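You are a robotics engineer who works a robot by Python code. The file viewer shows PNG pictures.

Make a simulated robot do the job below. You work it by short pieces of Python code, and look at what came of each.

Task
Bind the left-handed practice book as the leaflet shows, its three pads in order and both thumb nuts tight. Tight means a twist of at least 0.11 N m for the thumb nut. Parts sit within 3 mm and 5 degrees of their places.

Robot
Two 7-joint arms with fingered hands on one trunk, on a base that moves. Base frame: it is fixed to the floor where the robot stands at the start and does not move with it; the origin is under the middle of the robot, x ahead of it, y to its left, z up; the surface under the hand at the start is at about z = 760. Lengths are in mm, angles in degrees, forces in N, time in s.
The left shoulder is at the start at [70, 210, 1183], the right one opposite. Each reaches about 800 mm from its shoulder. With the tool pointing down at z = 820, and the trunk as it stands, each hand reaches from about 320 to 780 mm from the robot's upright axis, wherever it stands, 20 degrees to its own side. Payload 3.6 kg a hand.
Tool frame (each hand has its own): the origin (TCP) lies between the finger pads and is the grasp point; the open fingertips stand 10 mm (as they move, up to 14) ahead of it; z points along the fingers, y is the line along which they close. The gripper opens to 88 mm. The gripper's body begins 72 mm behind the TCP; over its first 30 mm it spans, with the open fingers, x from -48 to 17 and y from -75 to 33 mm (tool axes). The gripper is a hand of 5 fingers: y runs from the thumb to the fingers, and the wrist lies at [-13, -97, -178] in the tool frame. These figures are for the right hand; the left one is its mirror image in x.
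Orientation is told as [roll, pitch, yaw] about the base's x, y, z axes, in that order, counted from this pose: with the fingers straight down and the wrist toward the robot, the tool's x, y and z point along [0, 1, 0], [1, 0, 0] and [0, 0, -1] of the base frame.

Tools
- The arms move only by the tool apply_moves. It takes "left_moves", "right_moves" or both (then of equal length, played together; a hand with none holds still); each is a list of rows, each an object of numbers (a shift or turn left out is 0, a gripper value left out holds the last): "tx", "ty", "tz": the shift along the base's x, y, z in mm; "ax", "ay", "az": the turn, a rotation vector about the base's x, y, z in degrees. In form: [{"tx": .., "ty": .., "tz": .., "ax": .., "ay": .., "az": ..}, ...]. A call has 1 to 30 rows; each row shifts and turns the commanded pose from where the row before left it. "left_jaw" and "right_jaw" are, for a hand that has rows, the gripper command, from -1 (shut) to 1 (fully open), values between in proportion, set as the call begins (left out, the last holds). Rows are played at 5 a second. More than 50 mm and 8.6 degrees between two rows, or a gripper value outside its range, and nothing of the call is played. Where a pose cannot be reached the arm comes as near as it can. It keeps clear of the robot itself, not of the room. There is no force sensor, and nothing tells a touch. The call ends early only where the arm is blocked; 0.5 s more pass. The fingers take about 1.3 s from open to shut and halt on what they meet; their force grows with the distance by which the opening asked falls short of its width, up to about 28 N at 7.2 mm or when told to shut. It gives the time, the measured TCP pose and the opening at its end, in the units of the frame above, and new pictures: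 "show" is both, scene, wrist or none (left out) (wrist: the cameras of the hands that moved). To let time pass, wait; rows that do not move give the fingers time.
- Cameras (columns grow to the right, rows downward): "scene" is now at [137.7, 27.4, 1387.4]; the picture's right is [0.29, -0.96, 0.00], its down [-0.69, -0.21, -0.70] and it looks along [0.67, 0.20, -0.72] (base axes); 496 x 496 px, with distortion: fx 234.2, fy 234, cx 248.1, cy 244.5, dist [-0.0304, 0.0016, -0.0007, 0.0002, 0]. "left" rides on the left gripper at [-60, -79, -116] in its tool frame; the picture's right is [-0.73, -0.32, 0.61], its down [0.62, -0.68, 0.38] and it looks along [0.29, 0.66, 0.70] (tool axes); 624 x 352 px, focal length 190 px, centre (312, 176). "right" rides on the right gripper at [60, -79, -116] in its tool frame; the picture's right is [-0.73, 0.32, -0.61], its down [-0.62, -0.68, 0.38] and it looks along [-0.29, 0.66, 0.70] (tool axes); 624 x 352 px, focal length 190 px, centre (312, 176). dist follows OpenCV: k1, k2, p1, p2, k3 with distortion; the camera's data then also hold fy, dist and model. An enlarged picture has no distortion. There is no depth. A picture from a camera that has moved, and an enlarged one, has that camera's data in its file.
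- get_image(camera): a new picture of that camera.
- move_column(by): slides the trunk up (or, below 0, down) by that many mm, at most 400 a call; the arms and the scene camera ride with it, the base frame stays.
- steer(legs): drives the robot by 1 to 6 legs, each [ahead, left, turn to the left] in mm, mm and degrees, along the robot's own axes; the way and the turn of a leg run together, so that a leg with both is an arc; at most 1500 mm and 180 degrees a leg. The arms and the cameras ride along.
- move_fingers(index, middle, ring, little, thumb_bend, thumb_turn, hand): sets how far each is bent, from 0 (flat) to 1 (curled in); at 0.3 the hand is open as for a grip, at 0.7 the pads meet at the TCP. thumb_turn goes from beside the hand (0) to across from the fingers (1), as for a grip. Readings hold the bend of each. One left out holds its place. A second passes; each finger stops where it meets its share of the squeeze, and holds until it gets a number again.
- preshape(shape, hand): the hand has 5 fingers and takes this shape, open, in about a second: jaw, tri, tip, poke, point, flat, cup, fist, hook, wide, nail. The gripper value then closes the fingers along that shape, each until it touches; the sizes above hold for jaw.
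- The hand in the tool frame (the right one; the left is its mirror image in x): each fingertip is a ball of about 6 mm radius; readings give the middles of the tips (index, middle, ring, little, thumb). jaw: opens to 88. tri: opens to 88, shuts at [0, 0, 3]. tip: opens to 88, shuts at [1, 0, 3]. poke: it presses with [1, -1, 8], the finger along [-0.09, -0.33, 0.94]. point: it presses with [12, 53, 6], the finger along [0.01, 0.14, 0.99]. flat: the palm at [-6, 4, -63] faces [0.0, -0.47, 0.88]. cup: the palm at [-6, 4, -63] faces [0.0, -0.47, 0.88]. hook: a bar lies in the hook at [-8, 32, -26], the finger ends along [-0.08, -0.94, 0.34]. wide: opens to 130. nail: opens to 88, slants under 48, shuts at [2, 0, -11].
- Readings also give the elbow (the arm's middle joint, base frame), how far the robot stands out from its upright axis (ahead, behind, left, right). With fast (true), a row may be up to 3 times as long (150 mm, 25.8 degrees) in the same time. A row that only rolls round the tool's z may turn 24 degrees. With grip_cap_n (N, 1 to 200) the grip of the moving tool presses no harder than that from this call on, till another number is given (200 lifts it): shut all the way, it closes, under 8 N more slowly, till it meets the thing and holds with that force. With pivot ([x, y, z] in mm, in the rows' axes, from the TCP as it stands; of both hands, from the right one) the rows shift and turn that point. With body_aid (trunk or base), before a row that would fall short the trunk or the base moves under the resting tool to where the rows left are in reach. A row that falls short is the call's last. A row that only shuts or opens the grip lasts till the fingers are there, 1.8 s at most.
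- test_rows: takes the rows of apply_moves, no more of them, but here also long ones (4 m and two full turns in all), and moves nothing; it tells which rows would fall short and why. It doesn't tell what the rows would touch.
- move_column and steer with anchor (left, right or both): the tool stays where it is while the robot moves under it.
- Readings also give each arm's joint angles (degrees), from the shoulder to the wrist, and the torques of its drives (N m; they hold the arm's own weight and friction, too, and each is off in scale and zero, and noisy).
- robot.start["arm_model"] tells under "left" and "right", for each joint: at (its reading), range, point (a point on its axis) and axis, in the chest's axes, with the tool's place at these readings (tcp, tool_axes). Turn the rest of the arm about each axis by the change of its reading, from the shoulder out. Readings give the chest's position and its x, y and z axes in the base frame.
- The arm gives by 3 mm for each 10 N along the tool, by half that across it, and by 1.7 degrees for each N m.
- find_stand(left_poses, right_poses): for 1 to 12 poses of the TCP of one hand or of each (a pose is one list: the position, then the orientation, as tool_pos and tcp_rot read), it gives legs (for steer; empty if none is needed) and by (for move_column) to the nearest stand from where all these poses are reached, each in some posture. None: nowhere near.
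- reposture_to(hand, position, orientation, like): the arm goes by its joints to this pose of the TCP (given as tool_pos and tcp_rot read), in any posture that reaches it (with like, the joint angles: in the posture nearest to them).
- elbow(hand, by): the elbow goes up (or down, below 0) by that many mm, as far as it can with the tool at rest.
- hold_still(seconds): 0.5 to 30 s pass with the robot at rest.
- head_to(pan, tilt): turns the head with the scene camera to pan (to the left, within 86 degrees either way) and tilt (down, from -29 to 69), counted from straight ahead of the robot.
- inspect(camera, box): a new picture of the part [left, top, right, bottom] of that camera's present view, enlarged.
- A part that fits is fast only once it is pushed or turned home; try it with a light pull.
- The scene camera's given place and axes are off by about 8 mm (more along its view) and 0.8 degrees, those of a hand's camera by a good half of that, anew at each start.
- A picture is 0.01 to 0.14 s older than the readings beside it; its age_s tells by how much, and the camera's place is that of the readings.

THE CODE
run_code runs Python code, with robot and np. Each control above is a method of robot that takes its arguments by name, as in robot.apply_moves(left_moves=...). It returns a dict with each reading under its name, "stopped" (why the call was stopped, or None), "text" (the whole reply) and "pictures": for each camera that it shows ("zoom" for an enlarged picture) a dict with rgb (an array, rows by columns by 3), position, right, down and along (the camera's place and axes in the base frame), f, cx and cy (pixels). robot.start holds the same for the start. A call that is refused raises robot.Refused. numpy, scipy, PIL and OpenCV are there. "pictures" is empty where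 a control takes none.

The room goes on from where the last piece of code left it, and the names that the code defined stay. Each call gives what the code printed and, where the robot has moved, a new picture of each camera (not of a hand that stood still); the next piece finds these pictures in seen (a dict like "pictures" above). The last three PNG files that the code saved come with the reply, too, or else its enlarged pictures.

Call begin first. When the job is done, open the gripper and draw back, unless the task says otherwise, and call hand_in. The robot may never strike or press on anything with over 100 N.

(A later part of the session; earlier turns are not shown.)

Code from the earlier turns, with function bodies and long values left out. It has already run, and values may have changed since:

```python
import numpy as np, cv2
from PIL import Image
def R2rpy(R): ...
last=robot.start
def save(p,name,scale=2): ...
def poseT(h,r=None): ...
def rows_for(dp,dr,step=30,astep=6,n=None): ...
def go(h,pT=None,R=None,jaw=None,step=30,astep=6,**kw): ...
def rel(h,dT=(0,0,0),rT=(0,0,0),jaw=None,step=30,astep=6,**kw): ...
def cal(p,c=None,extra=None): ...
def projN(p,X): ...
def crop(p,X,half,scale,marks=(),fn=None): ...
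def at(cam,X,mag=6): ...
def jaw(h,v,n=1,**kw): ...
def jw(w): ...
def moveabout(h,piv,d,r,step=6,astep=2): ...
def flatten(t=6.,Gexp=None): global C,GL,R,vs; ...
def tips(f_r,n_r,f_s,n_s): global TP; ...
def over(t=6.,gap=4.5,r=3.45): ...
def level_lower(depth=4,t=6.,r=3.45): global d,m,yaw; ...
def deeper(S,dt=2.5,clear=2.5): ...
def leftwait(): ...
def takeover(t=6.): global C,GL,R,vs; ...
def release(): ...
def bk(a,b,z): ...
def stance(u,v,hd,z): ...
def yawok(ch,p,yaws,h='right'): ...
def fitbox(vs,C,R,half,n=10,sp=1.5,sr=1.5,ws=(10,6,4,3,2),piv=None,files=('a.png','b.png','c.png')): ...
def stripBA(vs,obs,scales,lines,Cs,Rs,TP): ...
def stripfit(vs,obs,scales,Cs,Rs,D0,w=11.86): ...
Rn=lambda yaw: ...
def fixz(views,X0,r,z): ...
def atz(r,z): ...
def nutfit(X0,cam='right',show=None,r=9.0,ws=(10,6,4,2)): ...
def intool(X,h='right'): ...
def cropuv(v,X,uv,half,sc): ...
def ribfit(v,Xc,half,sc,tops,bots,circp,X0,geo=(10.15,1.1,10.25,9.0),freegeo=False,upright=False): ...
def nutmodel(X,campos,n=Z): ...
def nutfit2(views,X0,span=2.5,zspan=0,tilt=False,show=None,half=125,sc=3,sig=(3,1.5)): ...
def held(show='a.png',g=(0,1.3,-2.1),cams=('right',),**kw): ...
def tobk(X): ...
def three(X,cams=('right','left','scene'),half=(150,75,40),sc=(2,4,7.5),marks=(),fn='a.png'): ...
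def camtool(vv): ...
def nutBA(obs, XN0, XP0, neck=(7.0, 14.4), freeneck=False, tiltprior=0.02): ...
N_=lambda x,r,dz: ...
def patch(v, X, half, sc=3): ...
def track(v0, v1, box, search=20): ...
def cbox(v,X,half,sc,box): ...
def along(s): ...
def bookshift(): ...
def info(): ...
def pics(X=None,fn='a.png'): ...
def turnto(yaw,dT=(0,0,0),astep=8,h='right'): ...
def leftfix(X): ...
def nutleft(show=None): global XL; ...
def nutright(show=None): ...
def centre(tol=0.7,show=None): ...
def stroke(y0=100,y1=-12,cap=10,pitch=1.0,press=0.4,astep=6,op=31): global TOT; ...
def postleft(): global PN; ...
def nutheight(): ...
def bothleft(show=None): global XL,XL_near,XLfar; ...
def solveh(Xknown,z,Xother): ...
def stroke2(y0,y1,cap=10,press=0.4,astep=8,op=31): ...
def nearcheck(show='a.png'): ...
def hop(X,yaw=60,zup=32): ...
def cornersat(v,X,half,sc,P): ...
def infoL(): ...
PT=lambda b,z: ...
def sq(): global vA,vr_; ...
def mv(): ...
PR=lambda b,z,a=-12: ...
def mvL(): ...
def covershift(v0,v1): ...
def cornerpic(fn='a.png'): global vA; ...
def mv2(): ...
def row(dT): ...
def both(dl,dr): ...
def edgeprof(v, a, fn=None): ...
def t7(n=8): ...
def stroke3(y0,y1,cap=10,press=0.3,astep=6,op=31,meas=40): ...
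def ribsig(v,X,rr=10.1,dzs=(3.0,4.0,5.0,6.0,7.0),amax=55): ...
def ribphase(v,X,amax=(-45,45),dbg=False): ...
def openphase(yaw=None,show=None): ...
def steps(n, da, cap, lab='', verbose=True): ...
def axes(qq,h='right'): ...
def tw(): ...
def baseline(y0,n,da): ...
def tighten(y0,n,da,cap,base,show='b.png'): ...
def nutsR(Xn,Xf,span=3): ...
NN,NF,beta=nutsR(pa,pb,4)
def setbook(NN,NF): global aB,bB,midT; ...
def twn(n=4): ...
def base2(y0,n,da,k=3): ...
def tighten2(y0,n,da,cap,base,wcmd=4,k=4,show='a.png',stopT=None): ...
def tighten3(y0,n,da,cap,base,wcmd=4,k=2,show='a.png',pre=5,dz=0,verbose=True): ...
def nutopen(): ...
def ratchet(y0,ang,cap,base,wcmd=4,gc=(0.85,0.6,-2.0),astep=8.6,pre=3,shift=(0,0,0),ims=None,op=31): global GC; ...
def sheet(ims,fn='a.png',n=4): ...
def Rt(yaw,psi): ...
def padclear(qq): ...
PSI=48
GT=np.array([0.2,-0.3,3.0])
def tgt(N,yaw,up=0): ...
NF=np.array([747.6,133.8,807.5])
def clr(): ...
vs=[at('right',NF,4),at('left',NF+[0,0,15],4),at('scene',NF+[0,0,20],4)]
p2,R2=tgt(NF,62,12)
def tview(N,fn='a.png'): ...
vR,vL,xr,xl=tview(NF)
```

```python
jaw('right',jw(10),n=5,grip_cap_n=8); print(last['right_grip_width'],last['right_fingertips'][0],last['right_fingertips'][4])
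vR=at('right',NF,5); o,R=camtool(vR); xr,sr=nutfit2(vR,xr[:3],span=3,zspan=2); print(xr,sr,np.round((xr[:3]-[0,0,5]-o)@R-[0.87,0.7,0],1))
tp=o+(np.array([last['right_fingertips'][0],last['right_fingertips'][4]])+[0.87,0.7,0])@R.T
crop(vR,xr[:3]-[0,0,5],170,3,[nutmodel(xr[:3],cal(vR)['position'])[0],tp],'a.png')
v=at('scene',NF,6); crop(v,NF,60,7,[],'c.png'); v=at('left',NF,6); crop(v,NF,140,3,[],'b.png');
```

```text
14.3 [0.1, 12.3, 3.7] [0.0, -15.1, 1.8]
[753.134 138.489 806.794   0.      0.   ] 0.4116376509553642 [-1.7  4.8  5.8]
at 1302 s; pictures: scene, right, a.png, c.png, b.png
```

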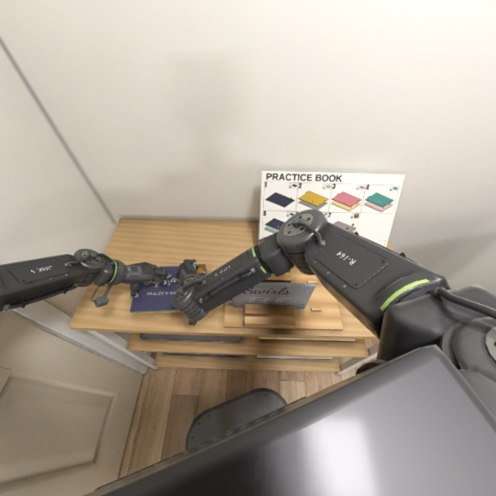

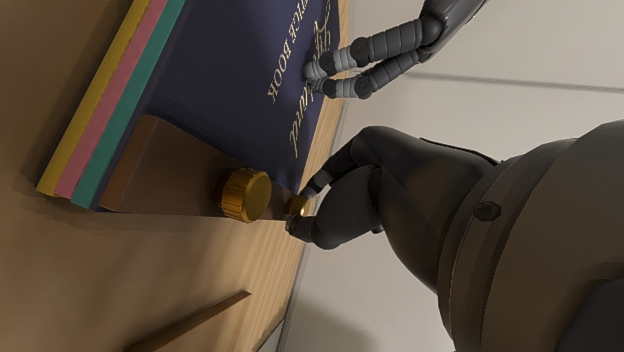

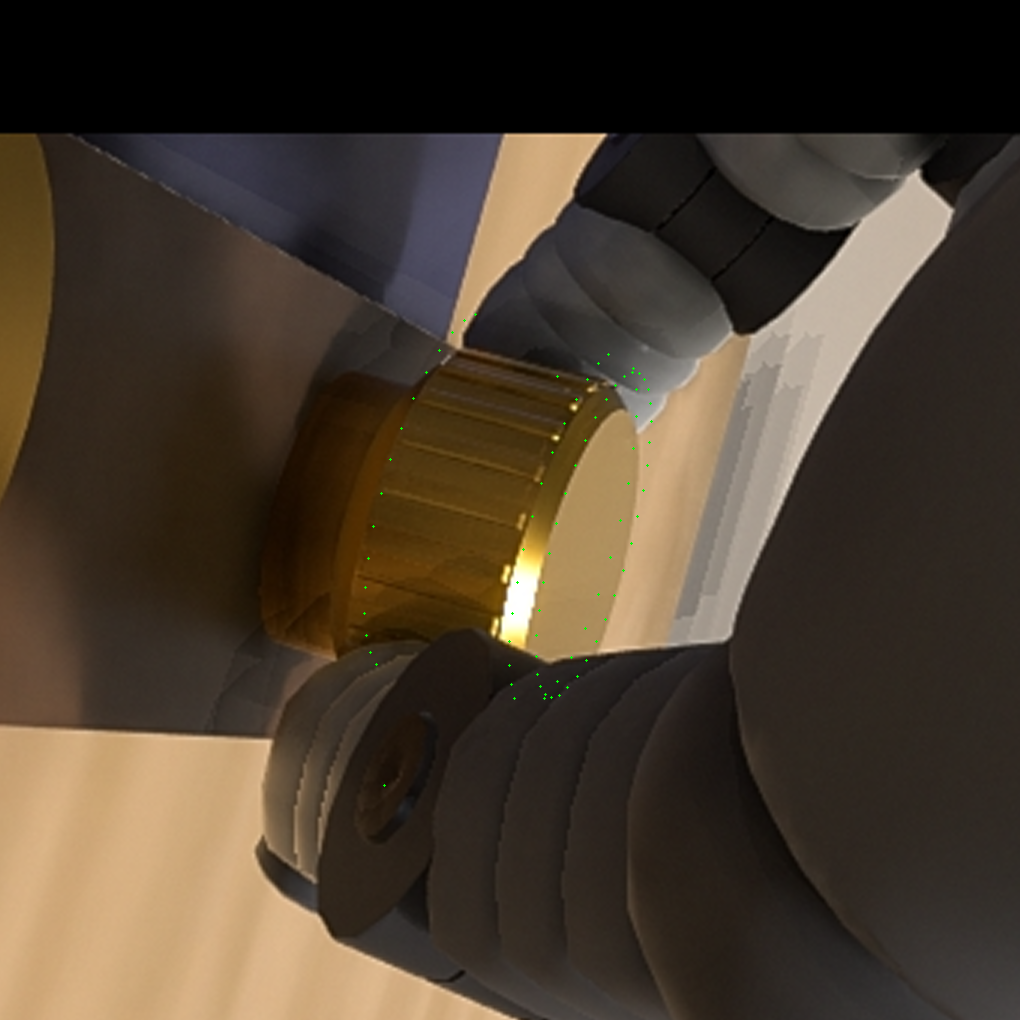

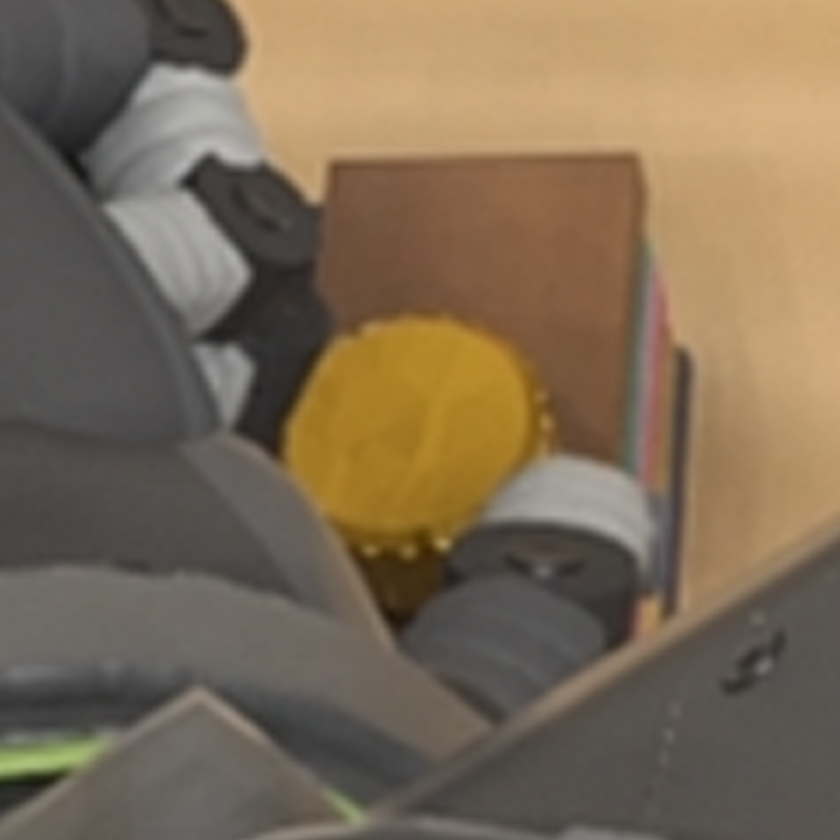

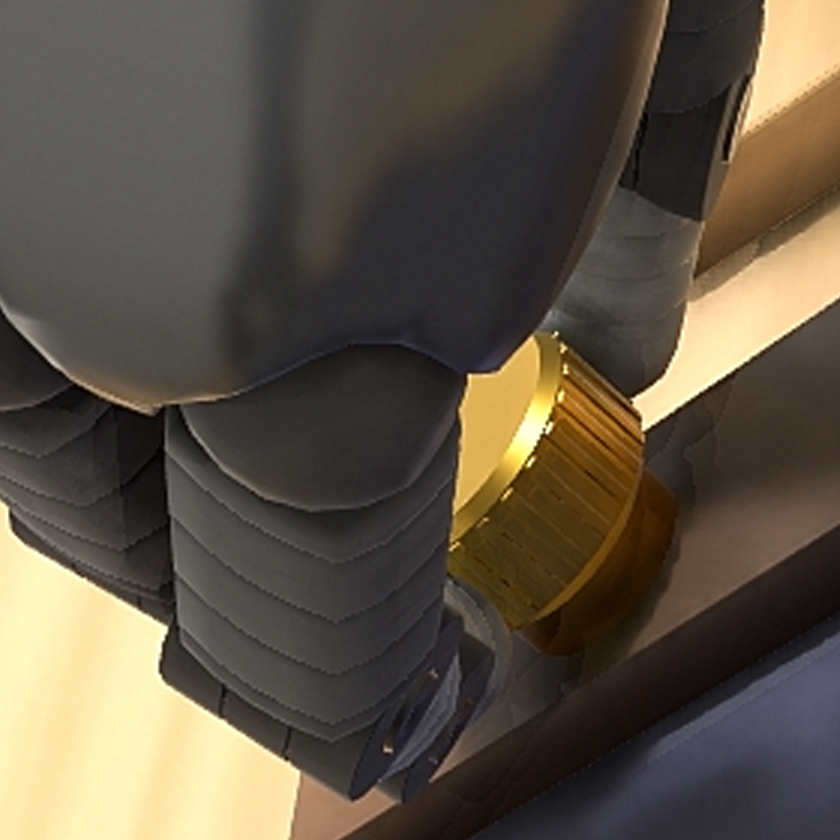

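```python
import inspect as _i
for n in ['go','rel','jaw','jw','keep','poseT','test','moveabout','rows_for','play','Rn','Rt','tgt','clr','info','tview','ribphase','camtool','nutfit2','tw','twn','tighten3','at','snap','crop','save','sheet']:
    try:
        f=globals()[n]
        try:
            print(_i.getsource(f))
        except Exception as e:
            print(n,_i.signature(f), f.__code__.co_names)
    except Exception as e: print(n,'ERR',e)
```

```text
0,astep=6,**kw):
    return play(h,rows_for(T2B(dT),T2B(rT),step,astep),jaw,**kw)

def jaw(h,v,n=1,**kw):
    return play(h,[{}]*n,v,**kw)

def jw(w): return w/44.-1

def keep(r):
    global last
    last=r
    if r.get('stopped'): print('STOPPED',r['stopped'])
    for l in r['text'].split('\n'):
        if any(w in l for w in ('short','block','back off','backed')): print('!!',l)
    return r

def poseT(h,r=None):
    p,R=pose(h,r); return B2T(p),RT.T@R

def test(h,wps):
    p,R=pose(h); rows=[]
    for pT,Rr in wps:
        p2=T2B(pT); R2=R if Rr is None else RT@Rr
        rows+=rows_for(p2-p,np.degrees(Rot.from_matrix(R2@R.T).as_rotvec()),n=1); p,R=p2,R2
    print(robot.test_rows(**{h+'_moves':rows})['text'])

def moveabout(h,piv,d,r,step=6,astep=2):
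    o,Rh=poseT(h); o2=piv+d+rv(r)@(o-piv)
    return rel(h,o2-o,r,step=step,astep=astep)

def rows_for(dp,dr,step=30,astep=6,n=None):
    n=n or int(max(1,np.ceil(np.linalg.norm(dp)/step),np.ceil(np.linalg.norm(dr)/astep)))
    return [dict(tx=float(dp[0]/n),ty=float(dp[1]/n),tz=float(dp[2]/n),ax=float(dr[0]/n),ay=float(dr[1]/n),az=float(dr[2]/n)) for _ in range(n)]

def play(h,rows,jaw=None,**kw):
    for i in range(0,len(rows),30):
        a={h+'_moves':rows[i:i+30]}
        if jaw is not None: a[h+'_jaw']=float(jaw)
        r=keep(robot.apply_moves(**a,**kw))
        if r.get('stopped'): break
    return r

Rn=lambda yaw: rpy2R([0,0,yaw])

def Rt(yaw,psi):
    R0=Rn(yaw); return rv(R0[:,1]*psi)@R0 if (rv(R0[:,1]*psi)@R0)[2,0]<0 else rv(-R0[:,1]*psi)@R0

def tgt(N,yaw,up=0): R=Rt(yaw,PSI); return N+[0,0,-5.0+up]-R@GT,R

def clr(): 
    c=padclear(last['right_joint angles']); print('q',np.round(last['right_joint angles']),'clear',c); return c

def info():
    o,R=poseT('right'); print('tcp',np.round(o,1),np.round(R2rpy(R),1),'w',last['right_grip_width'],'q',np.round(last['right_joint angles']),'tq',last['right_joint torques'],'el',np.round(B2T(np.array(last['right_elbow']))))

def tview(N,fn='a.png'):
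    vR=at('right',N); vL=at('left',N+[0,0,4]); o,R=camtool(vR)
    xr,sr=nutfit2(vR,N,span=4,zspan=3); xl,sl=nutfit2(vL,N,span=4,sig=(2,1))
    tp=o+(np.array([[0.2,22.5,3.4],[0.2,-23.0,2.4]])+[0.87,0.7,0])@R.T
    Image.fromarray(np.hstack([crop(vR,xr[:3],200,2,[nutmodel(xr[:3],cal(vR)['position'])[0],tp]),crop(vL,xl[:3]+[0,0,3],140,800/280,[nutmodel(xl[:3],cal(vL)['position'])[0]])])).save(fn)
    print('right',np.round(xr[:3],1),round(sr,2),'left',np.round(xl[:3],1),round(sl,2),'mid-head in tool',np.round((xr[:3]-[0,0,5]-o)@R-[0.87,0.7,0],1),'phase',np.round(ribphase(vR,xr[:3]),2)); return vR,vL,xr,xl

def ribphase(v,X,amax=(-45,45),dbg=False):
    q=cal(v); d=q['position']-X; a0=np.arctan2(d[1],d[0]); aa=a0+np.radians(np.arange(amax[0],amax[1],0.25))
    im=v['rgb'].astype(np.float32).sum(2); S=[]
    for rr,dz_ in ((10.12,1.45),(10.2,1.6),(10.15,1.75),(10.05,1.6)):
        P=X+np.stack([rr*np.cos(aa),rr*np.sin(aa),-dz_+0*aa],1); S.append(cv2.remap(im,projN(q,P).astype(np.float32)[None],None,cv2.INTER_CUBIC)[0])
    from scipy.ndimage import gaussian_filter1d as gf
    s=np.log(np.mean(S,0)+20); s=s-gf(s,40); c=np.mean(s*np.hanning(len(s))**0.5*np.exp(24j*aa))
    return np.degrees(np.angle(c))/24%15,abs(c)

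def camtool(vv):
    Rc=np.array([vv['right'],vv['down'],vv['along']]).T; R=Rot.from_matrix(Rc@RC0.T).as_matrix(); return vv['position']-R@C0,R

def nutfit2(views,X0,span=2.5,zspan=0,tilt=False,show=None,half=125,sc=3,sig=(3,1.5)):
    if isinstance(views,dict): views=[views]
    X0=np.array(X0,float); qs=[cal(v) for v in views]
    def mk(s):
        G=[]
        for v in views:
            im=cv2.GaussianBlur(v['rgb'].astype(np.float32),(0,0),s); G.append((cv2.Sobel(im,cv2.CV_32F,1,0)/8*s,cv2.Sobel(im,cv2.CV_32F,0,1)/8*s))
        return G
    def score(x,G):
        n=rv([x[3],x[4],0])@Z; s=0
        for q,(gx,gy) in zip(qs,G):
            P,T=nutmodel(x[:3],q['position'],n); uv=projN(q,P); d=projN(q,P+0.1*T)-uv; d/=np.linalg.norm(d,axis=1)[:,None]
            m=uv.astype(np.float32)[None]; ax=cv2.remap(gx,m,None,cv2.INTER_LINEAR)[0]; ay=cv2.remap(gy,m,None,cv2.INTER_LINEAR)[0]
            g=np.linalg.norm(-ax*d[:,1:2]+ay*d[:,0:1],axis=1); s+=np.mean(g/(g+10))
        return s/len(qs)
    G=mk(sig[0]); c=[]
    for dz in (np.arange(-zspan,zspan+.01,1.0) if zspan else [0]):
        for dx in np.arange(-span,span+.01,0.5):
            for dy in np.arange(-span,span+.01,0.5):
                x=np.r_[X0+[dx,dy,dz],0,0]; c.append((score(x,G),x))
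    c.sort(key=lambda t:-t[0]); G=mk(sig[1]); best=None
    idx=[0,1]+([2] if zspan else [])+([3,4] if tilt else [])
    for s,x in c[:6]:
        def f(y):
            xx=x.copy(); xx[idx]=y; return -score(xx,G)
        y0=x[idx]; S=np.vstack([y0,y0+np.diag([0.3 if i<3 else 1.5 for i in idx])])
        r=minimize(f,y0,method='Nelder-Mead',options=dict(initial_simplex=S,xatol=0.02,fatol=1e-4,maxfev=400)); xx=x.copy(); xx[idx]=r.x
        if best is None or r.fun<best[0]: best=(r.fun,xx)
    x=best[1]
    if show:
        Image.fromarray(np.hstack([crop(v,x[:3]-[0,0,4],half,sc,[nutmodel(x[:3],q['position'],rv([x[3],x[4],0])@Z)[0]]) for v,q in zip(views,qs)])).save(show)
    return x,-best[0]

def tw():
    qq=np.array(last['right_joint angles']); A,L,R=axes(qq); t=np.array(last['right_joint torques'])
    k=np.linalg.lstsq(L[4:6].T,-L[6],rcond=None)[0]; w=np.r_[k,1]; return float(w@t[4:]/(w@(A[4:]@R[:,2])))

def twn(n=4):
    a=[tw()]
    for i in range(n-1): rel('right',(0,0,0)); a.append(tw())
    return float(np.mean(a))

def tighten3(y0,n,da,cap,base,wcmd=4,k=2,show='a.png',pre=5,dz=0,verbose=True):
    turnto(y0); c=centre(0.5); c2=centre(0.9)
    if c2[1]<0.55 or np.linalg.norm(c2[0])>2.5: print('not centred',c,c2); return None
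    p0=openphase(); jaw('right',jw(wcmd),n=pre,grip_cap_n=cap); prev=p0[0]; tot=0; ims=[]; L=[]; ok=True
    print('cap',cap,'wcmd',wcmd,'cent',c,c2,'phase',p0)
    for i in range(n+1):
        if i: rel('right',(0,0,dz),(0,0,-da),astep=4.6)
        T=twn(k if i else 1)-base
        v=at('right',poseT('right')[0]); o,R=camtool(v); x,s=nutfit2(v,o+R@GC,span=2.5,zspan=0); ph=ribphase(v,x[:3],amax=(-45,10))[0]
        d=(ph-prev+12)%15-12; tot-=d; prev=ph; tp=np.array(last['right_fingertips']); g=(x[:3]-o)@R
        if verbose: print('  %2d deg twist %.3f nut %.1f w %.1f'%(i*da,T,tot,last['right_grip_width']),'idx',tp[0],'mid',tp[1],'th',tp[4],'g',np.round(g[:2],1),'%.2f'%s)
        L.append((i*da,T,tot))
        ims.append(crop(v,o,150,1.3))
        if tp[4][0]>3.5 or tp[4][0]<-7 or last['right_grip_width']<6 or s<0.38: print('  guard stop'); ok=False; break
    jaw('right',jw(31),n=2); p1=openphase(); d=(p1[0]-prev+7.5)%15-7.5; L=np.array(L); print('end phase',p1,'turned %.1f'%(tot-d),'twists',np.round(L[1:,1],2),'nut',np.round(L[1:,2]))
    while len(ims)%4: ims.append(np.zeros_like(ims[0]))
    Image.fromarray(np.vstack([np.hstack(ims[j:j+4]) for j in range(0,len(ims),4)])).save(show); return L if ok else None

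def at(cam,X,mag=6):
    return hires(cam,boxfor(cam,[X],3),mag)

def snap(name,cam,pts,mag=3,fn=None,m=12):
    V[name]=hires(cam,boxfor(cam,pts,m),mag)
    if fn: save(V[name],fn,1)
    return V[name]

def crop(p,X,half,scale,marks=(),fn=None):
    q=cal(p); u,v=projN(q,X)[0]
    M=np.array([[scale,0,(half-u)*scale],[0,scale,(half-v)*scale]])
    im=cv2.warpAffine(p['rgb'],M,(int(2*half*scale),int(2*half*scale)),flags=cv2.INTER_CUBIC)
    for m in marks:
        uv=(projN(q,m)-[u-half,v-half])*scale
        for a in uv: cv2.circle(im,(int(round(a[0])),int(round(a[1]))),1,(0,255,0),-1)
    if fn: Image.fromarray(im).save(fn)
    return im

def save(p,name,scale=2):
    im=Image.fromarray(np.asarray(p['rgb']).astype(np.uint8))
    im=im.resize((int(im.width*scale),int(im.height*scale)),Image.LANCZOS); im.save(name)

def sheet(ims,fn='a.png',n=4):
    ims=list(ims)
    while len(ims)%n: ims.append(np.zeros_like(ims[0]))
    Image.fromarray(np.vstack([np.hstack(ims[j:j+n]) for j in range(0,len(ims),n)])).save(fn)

at 1302 s; pictures: none, as the robot has not moved
```

```python
print(NF,NN,GT,PSI)
info()
vR=at('right',NF); vL=at('left',NF+[0,0,4])
print(ribphase(vR,NF))
Image.fromarray(np.hstack([crop(vR,NF,200,2,[nutmodel(NF,cal(vR)['position'])[0]]),crop(vL,NF+[0,0,3],140,800/280,[nutmodel(NF,cal(vL)['position'])[0]])])).save('a.png')
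save(robot.get_image('right')['pictures']['right'],'b.png',2)
save(robot.get_image('scene')['pictures']['scene'],'c.png',2)
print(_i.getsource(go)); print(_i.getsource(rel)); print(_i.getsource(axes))
```

```text
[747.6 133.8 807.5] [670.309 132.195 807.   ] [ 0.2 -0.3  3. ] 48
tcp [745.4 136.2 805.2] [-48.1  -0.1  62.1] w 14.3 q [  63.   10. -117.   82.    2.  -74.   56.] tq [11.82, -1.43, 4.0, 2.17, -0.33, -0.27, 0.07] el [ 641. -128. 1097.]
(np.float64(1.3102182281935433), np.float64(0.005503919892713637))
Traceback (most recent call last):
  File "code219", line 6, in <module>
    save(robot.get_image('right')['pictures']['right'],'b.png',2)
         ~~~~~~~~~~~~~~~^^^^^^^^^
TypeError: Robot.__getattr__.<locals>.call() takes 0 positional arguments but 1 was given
at 1304 s; pictures: a.png
```

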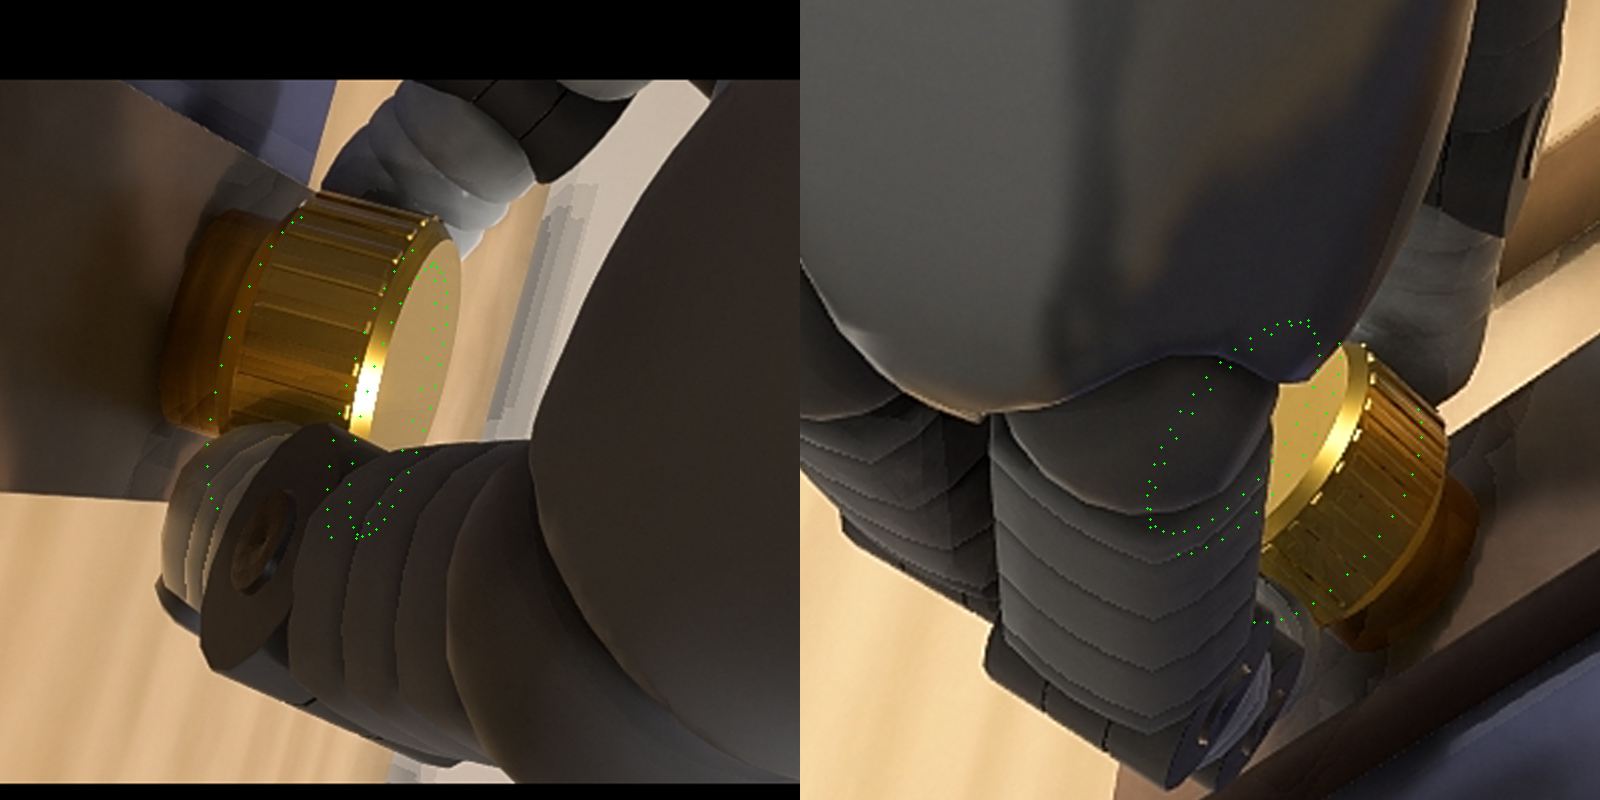

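```python
def meas(X0,span=1.5,zspan=1,amax=(-30,30)):
    v=at('right',X0); x,s=nutfit2(v,X0,span=span,zspan=zspan); ph=ribphase(v,x[:3],amax=amax); o,R=camtool(v)
    return v,x[:3],s,ph,(x[:3]-[0,0,5]-o)@R-[0.87,0.7,0]
v,x,s,ph,g=meas(NF,span=3,zspan=2); print(np.round(x,1),s,ph,np.round(g,1))
for am in ((-45,45),(-30,30),(-45,10),(-10,45)): print(am,ribphase(v,x,am))
ims=[crop(v,x,150,2.6,[nutmodel(x,cal(v)['position'])[0]])]
jaw('right',jw(4),n=5,grip_cap_n=18)
print(last['right_grip_width'],np.array(last['right_fingertips'])[[0,4]])
v,x,s,ph,g=meas(x); print(np.round(x,1),s,ph,np.round(g,1)); info()
ims.append(crop(v,x,150,2.6,[nutmodel(x,cal(v)['position'])[0]]))
sheet(ims,n=2)
```

```text
[751.  136.1 807.2] 0.417143005450857 (np.float64(9.448477913613239), np.float64(0.06540797224737682)) [-1.4  1.6  4.8]
(-45, 45) (np.float64(9.615298350024204), np.float64(0.053134474076823444))
(-30, 30) (np.float64(9.448477913613239), np.float64(0.06540797224737682))
(-45, 10) (np.float64(8.927921228174316), np.float64(0.04138529758790473))
(-10, 45) (np.float64(10.142679823878192), np.float64(0.0607865258889703))
13.1 [[  0.2  11.5   4.6]
 [  0.7 -13.6   2.1]]
[750.7 136.3 807.2] 0.40254534723083457 (np.float64(8.656341952056778), np.float64(0.05303897106787853)) [-1.4  1.7  5.4]
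tcp [745.1 136.6 805.3] [-48.1   0.   62.1] w 13.1 q [  63.   10. -117.   82.    2.  -74.   56.] tq [12.37, -1.17, 3.7, 2.25, -0.21, -0.52, 0.09] el [ 641. -128. 1097.]
at 1309 s; pictures: scene, right, a.png
```

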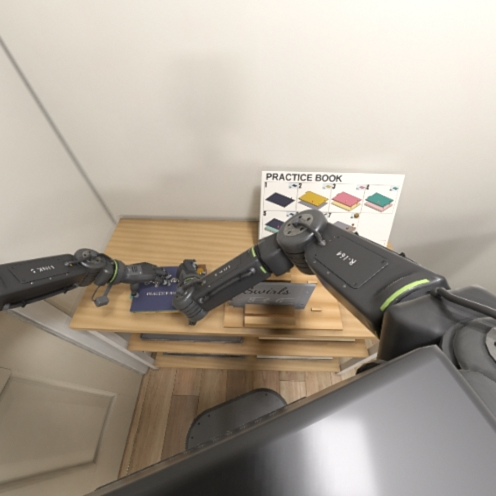

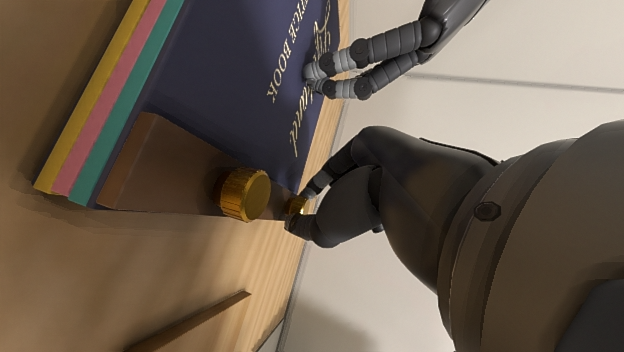

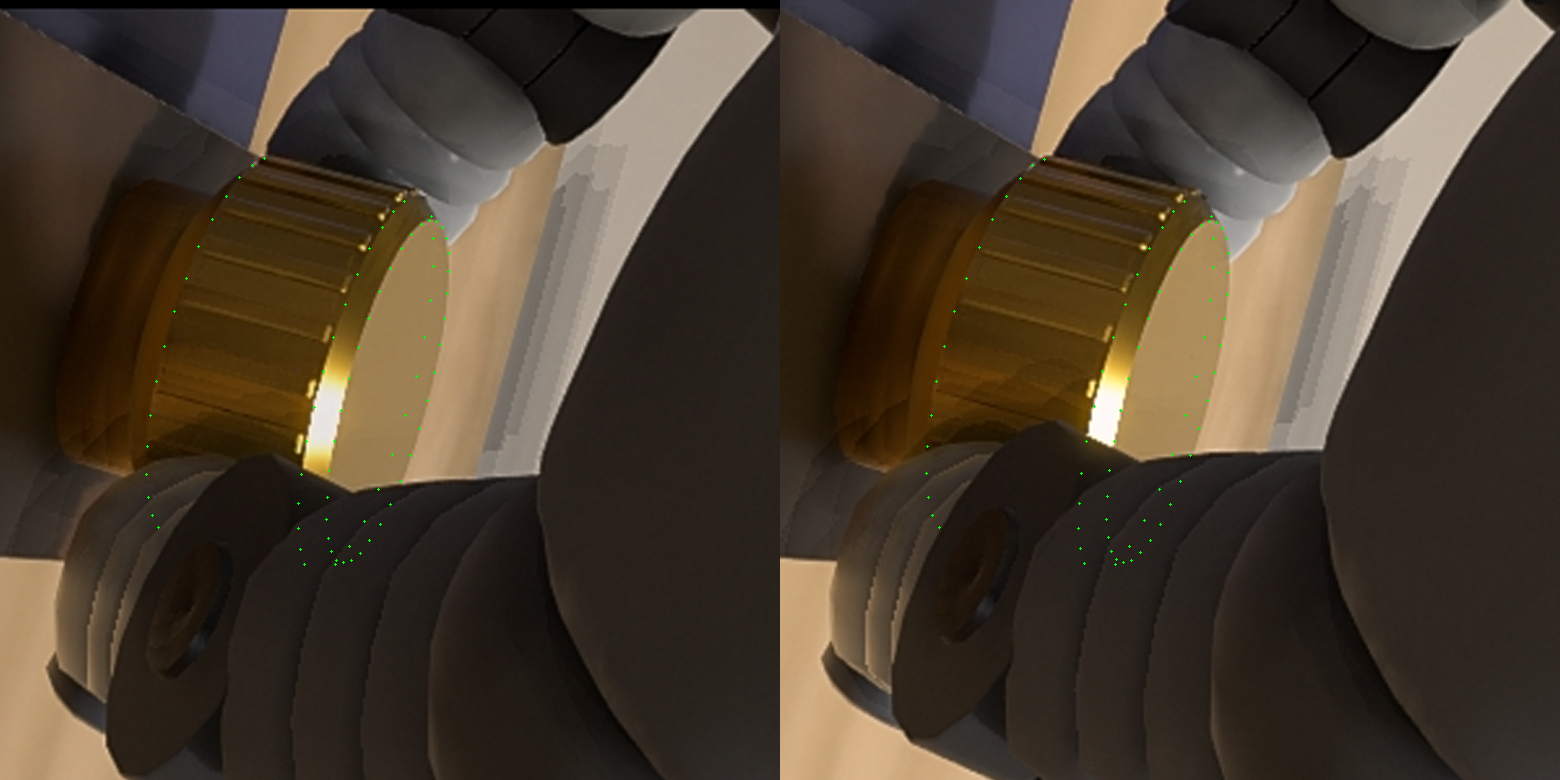

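```python
GP=np.array([-0.8,0.6,4.5])
def lturn(n,da,X,ph0,fn='a.png',wmin=7):
    ims=[];prev=ph0;tot=0
    for i in range(n):
        o,R=poseT('right'); moveabout('right',o+R@GP,np.zeros(3),np.array([0,0,-da]),astep=2)
        v,X,s,ph,g=meas(X); d=(ph[0]-prev+11)%15-11; tot-=d; prev=ph[0]
        tp=np.array(last['right_fingertips']); c=padclear(last['right_joint angles'])
        print('yaw %.1f nut %.1f ph %.1f (%.3f) w %.1f'%(R2rpy(poseT('right')[1])[2],tot,ph[0],ph[1],last['right_grip_width']),'idx',tp[0],'th',tp[4],'X',np.round(X,1),'g',np.round(g,1),'%.2f'%s,'clr',c,'tq',last['right_joint torques'][4:])
        ims.append(crop(v,X,150,1.3))
        if last['right_grip_width']<wmin or last.get('stopped'): print('guard'); break
    sheet(ims,fn); return X,prev,tot
X,ph,tot=lturn(4,4,x,8.7)
```

```text
yaw 58.4 nut 2.8 ph 5.9 (0.068) w 12.0 idx [ 1.1 11.8  2.8] th [ -0.5 -13.9   2.3] X [754.6 137.8 805.3] g [-3.   5.5  7.4] 0.39 clr (78, 95, 118, array([ 634., -124., 1093.]), array([587., 116., 933.])) tq [-0.06, -0.25, 0.1]
yaw 54.4 nut 11.9 ph 11.8 (0.032) w 11.9 idx [ 0.7 11.9  3.4] th [ -0.2 -15.    4.2] X [752.6 139.6 805.9] g [-1.6  5.1  5. ] 0.41 clr (81, 103, 127, array([ 628., -117., 1088.]), array([586., 127., 932.])) tq [-0.05, -0.65, 0.13]
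yaw 50.2 nut 10.2 ph 13.5 (0.007) w 12.3 idx [ 0.4 11.5  3.4] th [  1.5 -14.5   1.6] X [753.  141.1 806.3] g [-0.6  6.8  4.7] 0.38 clr (92, 112, 139, array([ 628.,  -92., 1105.]), array([585., 140., 932.])) tq [-0.17, -0.88, -0.02]
yaw 46.2 nut 13.2 ph 10.5 (0.023) w 12.2 idx [ 1.6 10.5  3.2] th [  0.7 -14.    1.5] X [752.5 141.8 806.5] g [0.  6.7 3.5] 0.39 clr (104, 118, 149, array([ 625.,  -69., 1121.]), array([585., 152., 933.])) tq [-0.26, -1.3, -0.03]
at 1317 s; pictures: scene, right, a.png
```

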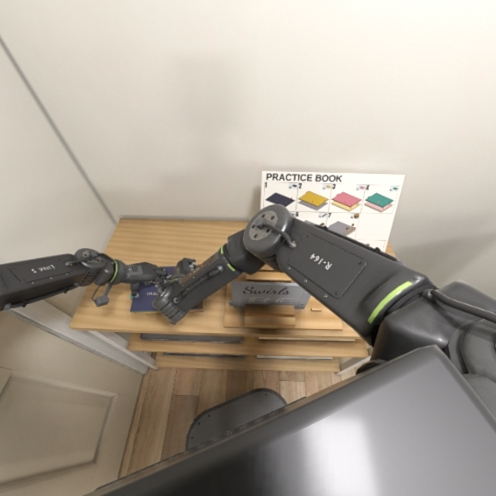

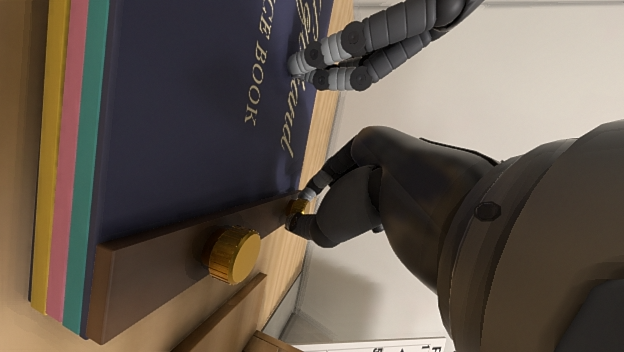

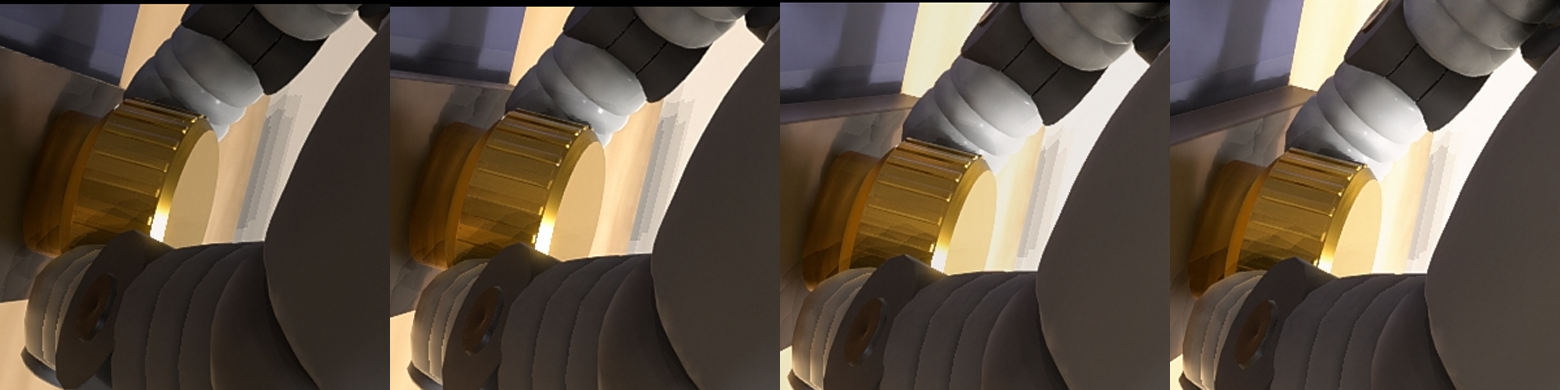

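```python
G0=np.array([-1.4,1.7,5.2])+[0.87,0.7,0]
def Xtool(v,g=None):
    o,R=camtool(v); return o+R@(G0 if g is None else g)+[0,0,5]
v=at('right',X); X0=Xtool(v); print(X0)
x,s=nutfit2(v,X0,span=1.0,zspan=0); print(np.round(x,1),s,ribphase(v,x[:3],(-30,30)),ribphase(v,X0,(-30,30)))
vL=at('left',X0+[0,0,4])
Image.fromarray(np.hstack([crop(v,X0,150,2.6,[nutmodel(X0,cal(v)['position'])[0]]),crop(v,X0,150,2.6,[nutmodel(x[:3],cal(v)['position'])[0]]),crop(vL,X0,150,2.6)])).save('a.png')
info()
```

```text
[750.619 136.704 806.453]
[754.  134.7 806.5   0.    0. ] 0.40896047914334166 (np.float64(11.07105150721576), np.float64(0.026759322639971758)) (np.float64(2.122549158260487), np.float64(0.012136696140576471))
tcp [743.7 138.2 803.7] [-48.   -0.2  46.2] w 12.2 q [  69.   -2. -126.   72.   21.  -81.   70.] tq [14.84, 0.79, 2.64, -1.01, -0.26, -1.3, -0.03] el [ 628.  -70. 1119.]
at 1320 s; pictures: none, as the robot has not moved
```

View a.png

```text
The path a.png is not an absolute path, it should start with `/`. Maybe you meant /a.png?
```

```python
Image.fromarray(np.hstack([crop(v,X0,150,2.6,[nutmodel(X0,cal(v)['position'])[0]]),crop(v,X0,150,2.6,[nutmodel(x[:3],cal(v)['position'])[0]])])).save('b.png')
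Image.fromarray(crop(vL,X0,150,2.6)).save('c.png')
```

```text
at 1320 s; pictures: b.png, c.png
```

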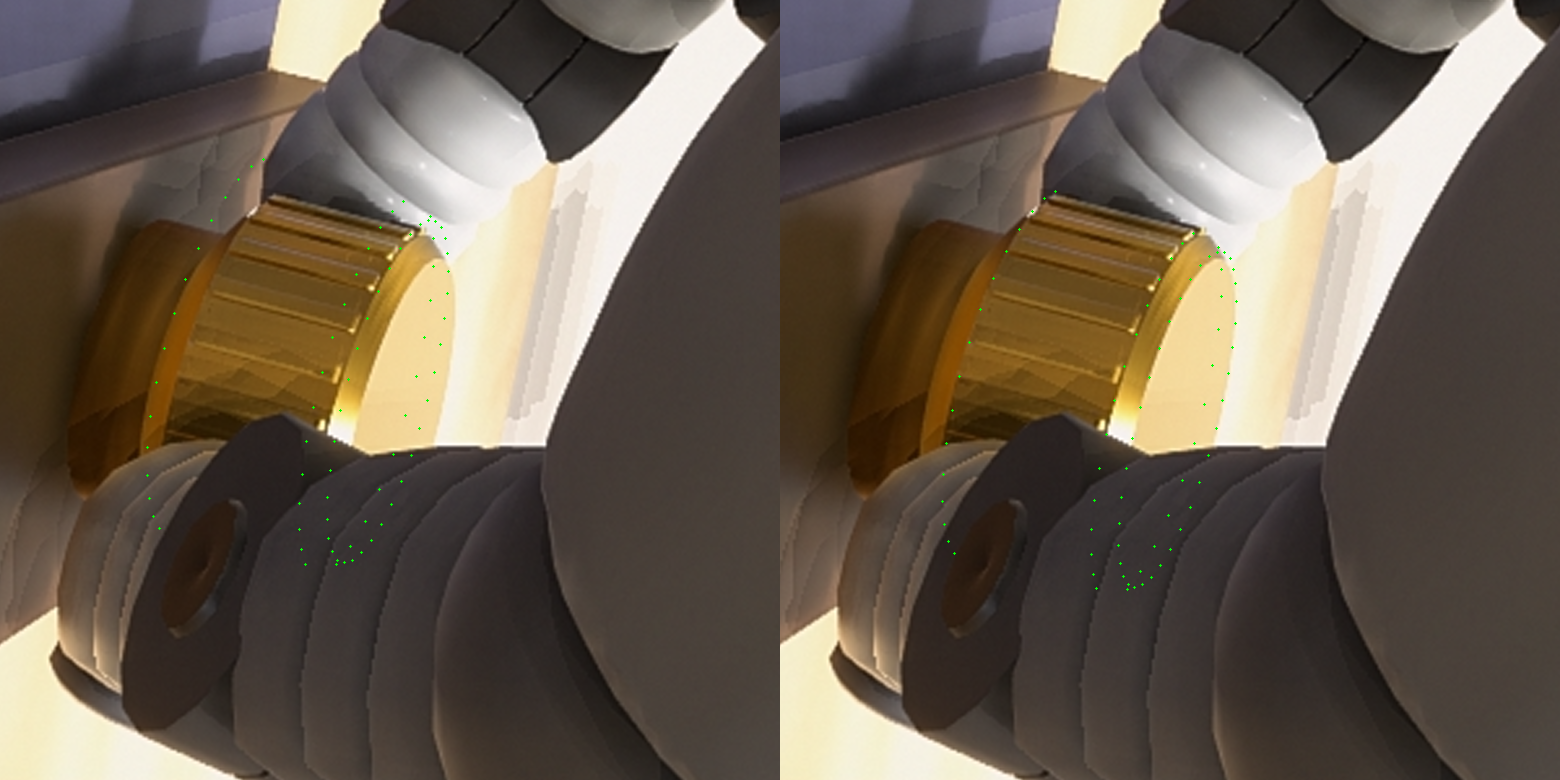

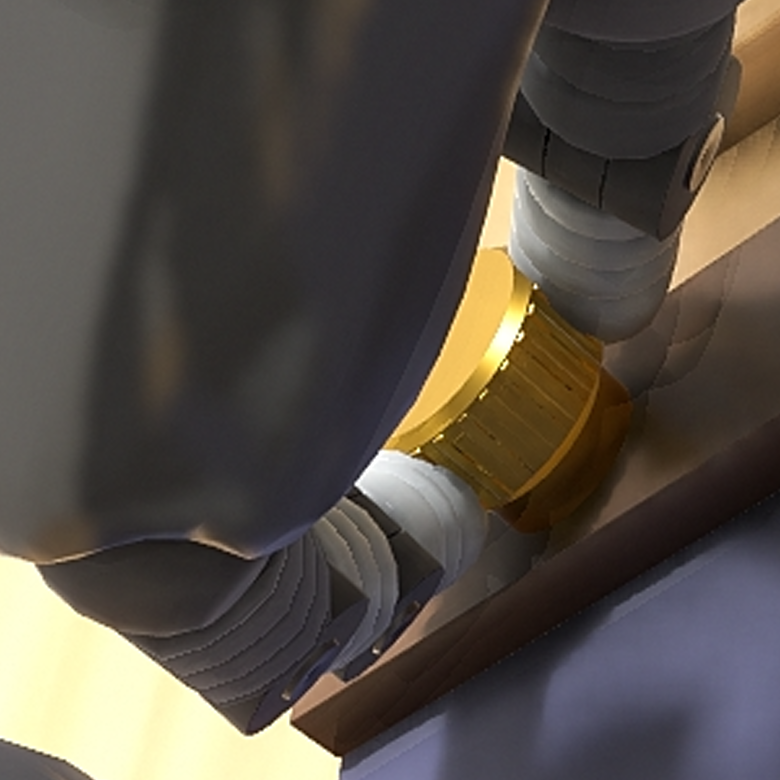

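```python
xl,sl=nutfit2(vL,NF+[1,1,0],span=4,sig=(2,1)); print(xl,sl)
XL=xl[:3]
def ribprof(v,X,amax=(-50,50),zs=(3,8)):
    q=cal(v); d=q['position']-X; a0=np.arctan2(d[1],d[0]); aa=a0+np.radians(np.arange(amax[0],amax[1],0.25))
    zz=np.arange(0,10,0.1)
    P=np.array([X+np.stack([10.05*np.cos(aa),10.05*np.sin(aa),-z+0*aa],1) for z in zz]).reshape(-1,3)
    m=projN(q,P).astype(np.float32).reshape(len(zz),len(aa),2)
    return cv2.remap(v['rgb'],m,None,cv2.INTER_CUBIC)
strips=[ribprof(vL,XL,(-70,70))]; VL=[vL]; VR=[v]
for i in range(3):
    o,R=poseT('right'); moveabout('right',o+R@GP,np.zeros(3),np.array([0,0,-2.5]),astep=2)
    vL=at('left',XL); vR=at('right',X0); VL.append(vL); VR.append(vR)
    strips.append(ribprof(vL,XL,(-70,70))); tp=np.array(last['right_fingertips'])
    print(last['right_grip_width'],tp[0],tp[4],ribphase(vL,XL,(-30,30)),last['right_joint torques'][4:])
    if last['right_grip_width']<8: break
Image.fromarray(cv2.resize(np.vstack(strips),None,fx=2.5,fy=2.5,interpolation=cv2.INTER_CUBIC)).save('a.png')
sheet([crop(a,XL,100,2,[nutmodel(XL,cal(a)['position'])[0]]) for a in VL]+[crop(a,Xtool(a),133.5,1.5) [:400,:400] for a in VR],'b.png')
```

```text
[744.601 136.223 807.5     0.      0.   ] 0.4471809808855514
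12.2 [ 1.6 10.5  3.2] [ -0.5 -14.2   1.1] (np.float64(7.2833723385415245), np.float64(0.00827802170646693)) [-0.18, -1.11, 0.04]
12.2 [ 1.6 10.5  3.2] [ -0.5 -14.2   1.1] (np.float64(5.544911578821794), np.float64(0.007269150926013437)) [-0.18, -1.34, 0.04]
12.4 [ 0.8 10.2  2.2] [  2.8 -10.5   1.8] (np.float64(7.627280125890548), np.float64(0.012059039780032673)) [-0.05, -1.75, -0.11]
at 1325 s; pictures: scene, right, a.png, b.png
```

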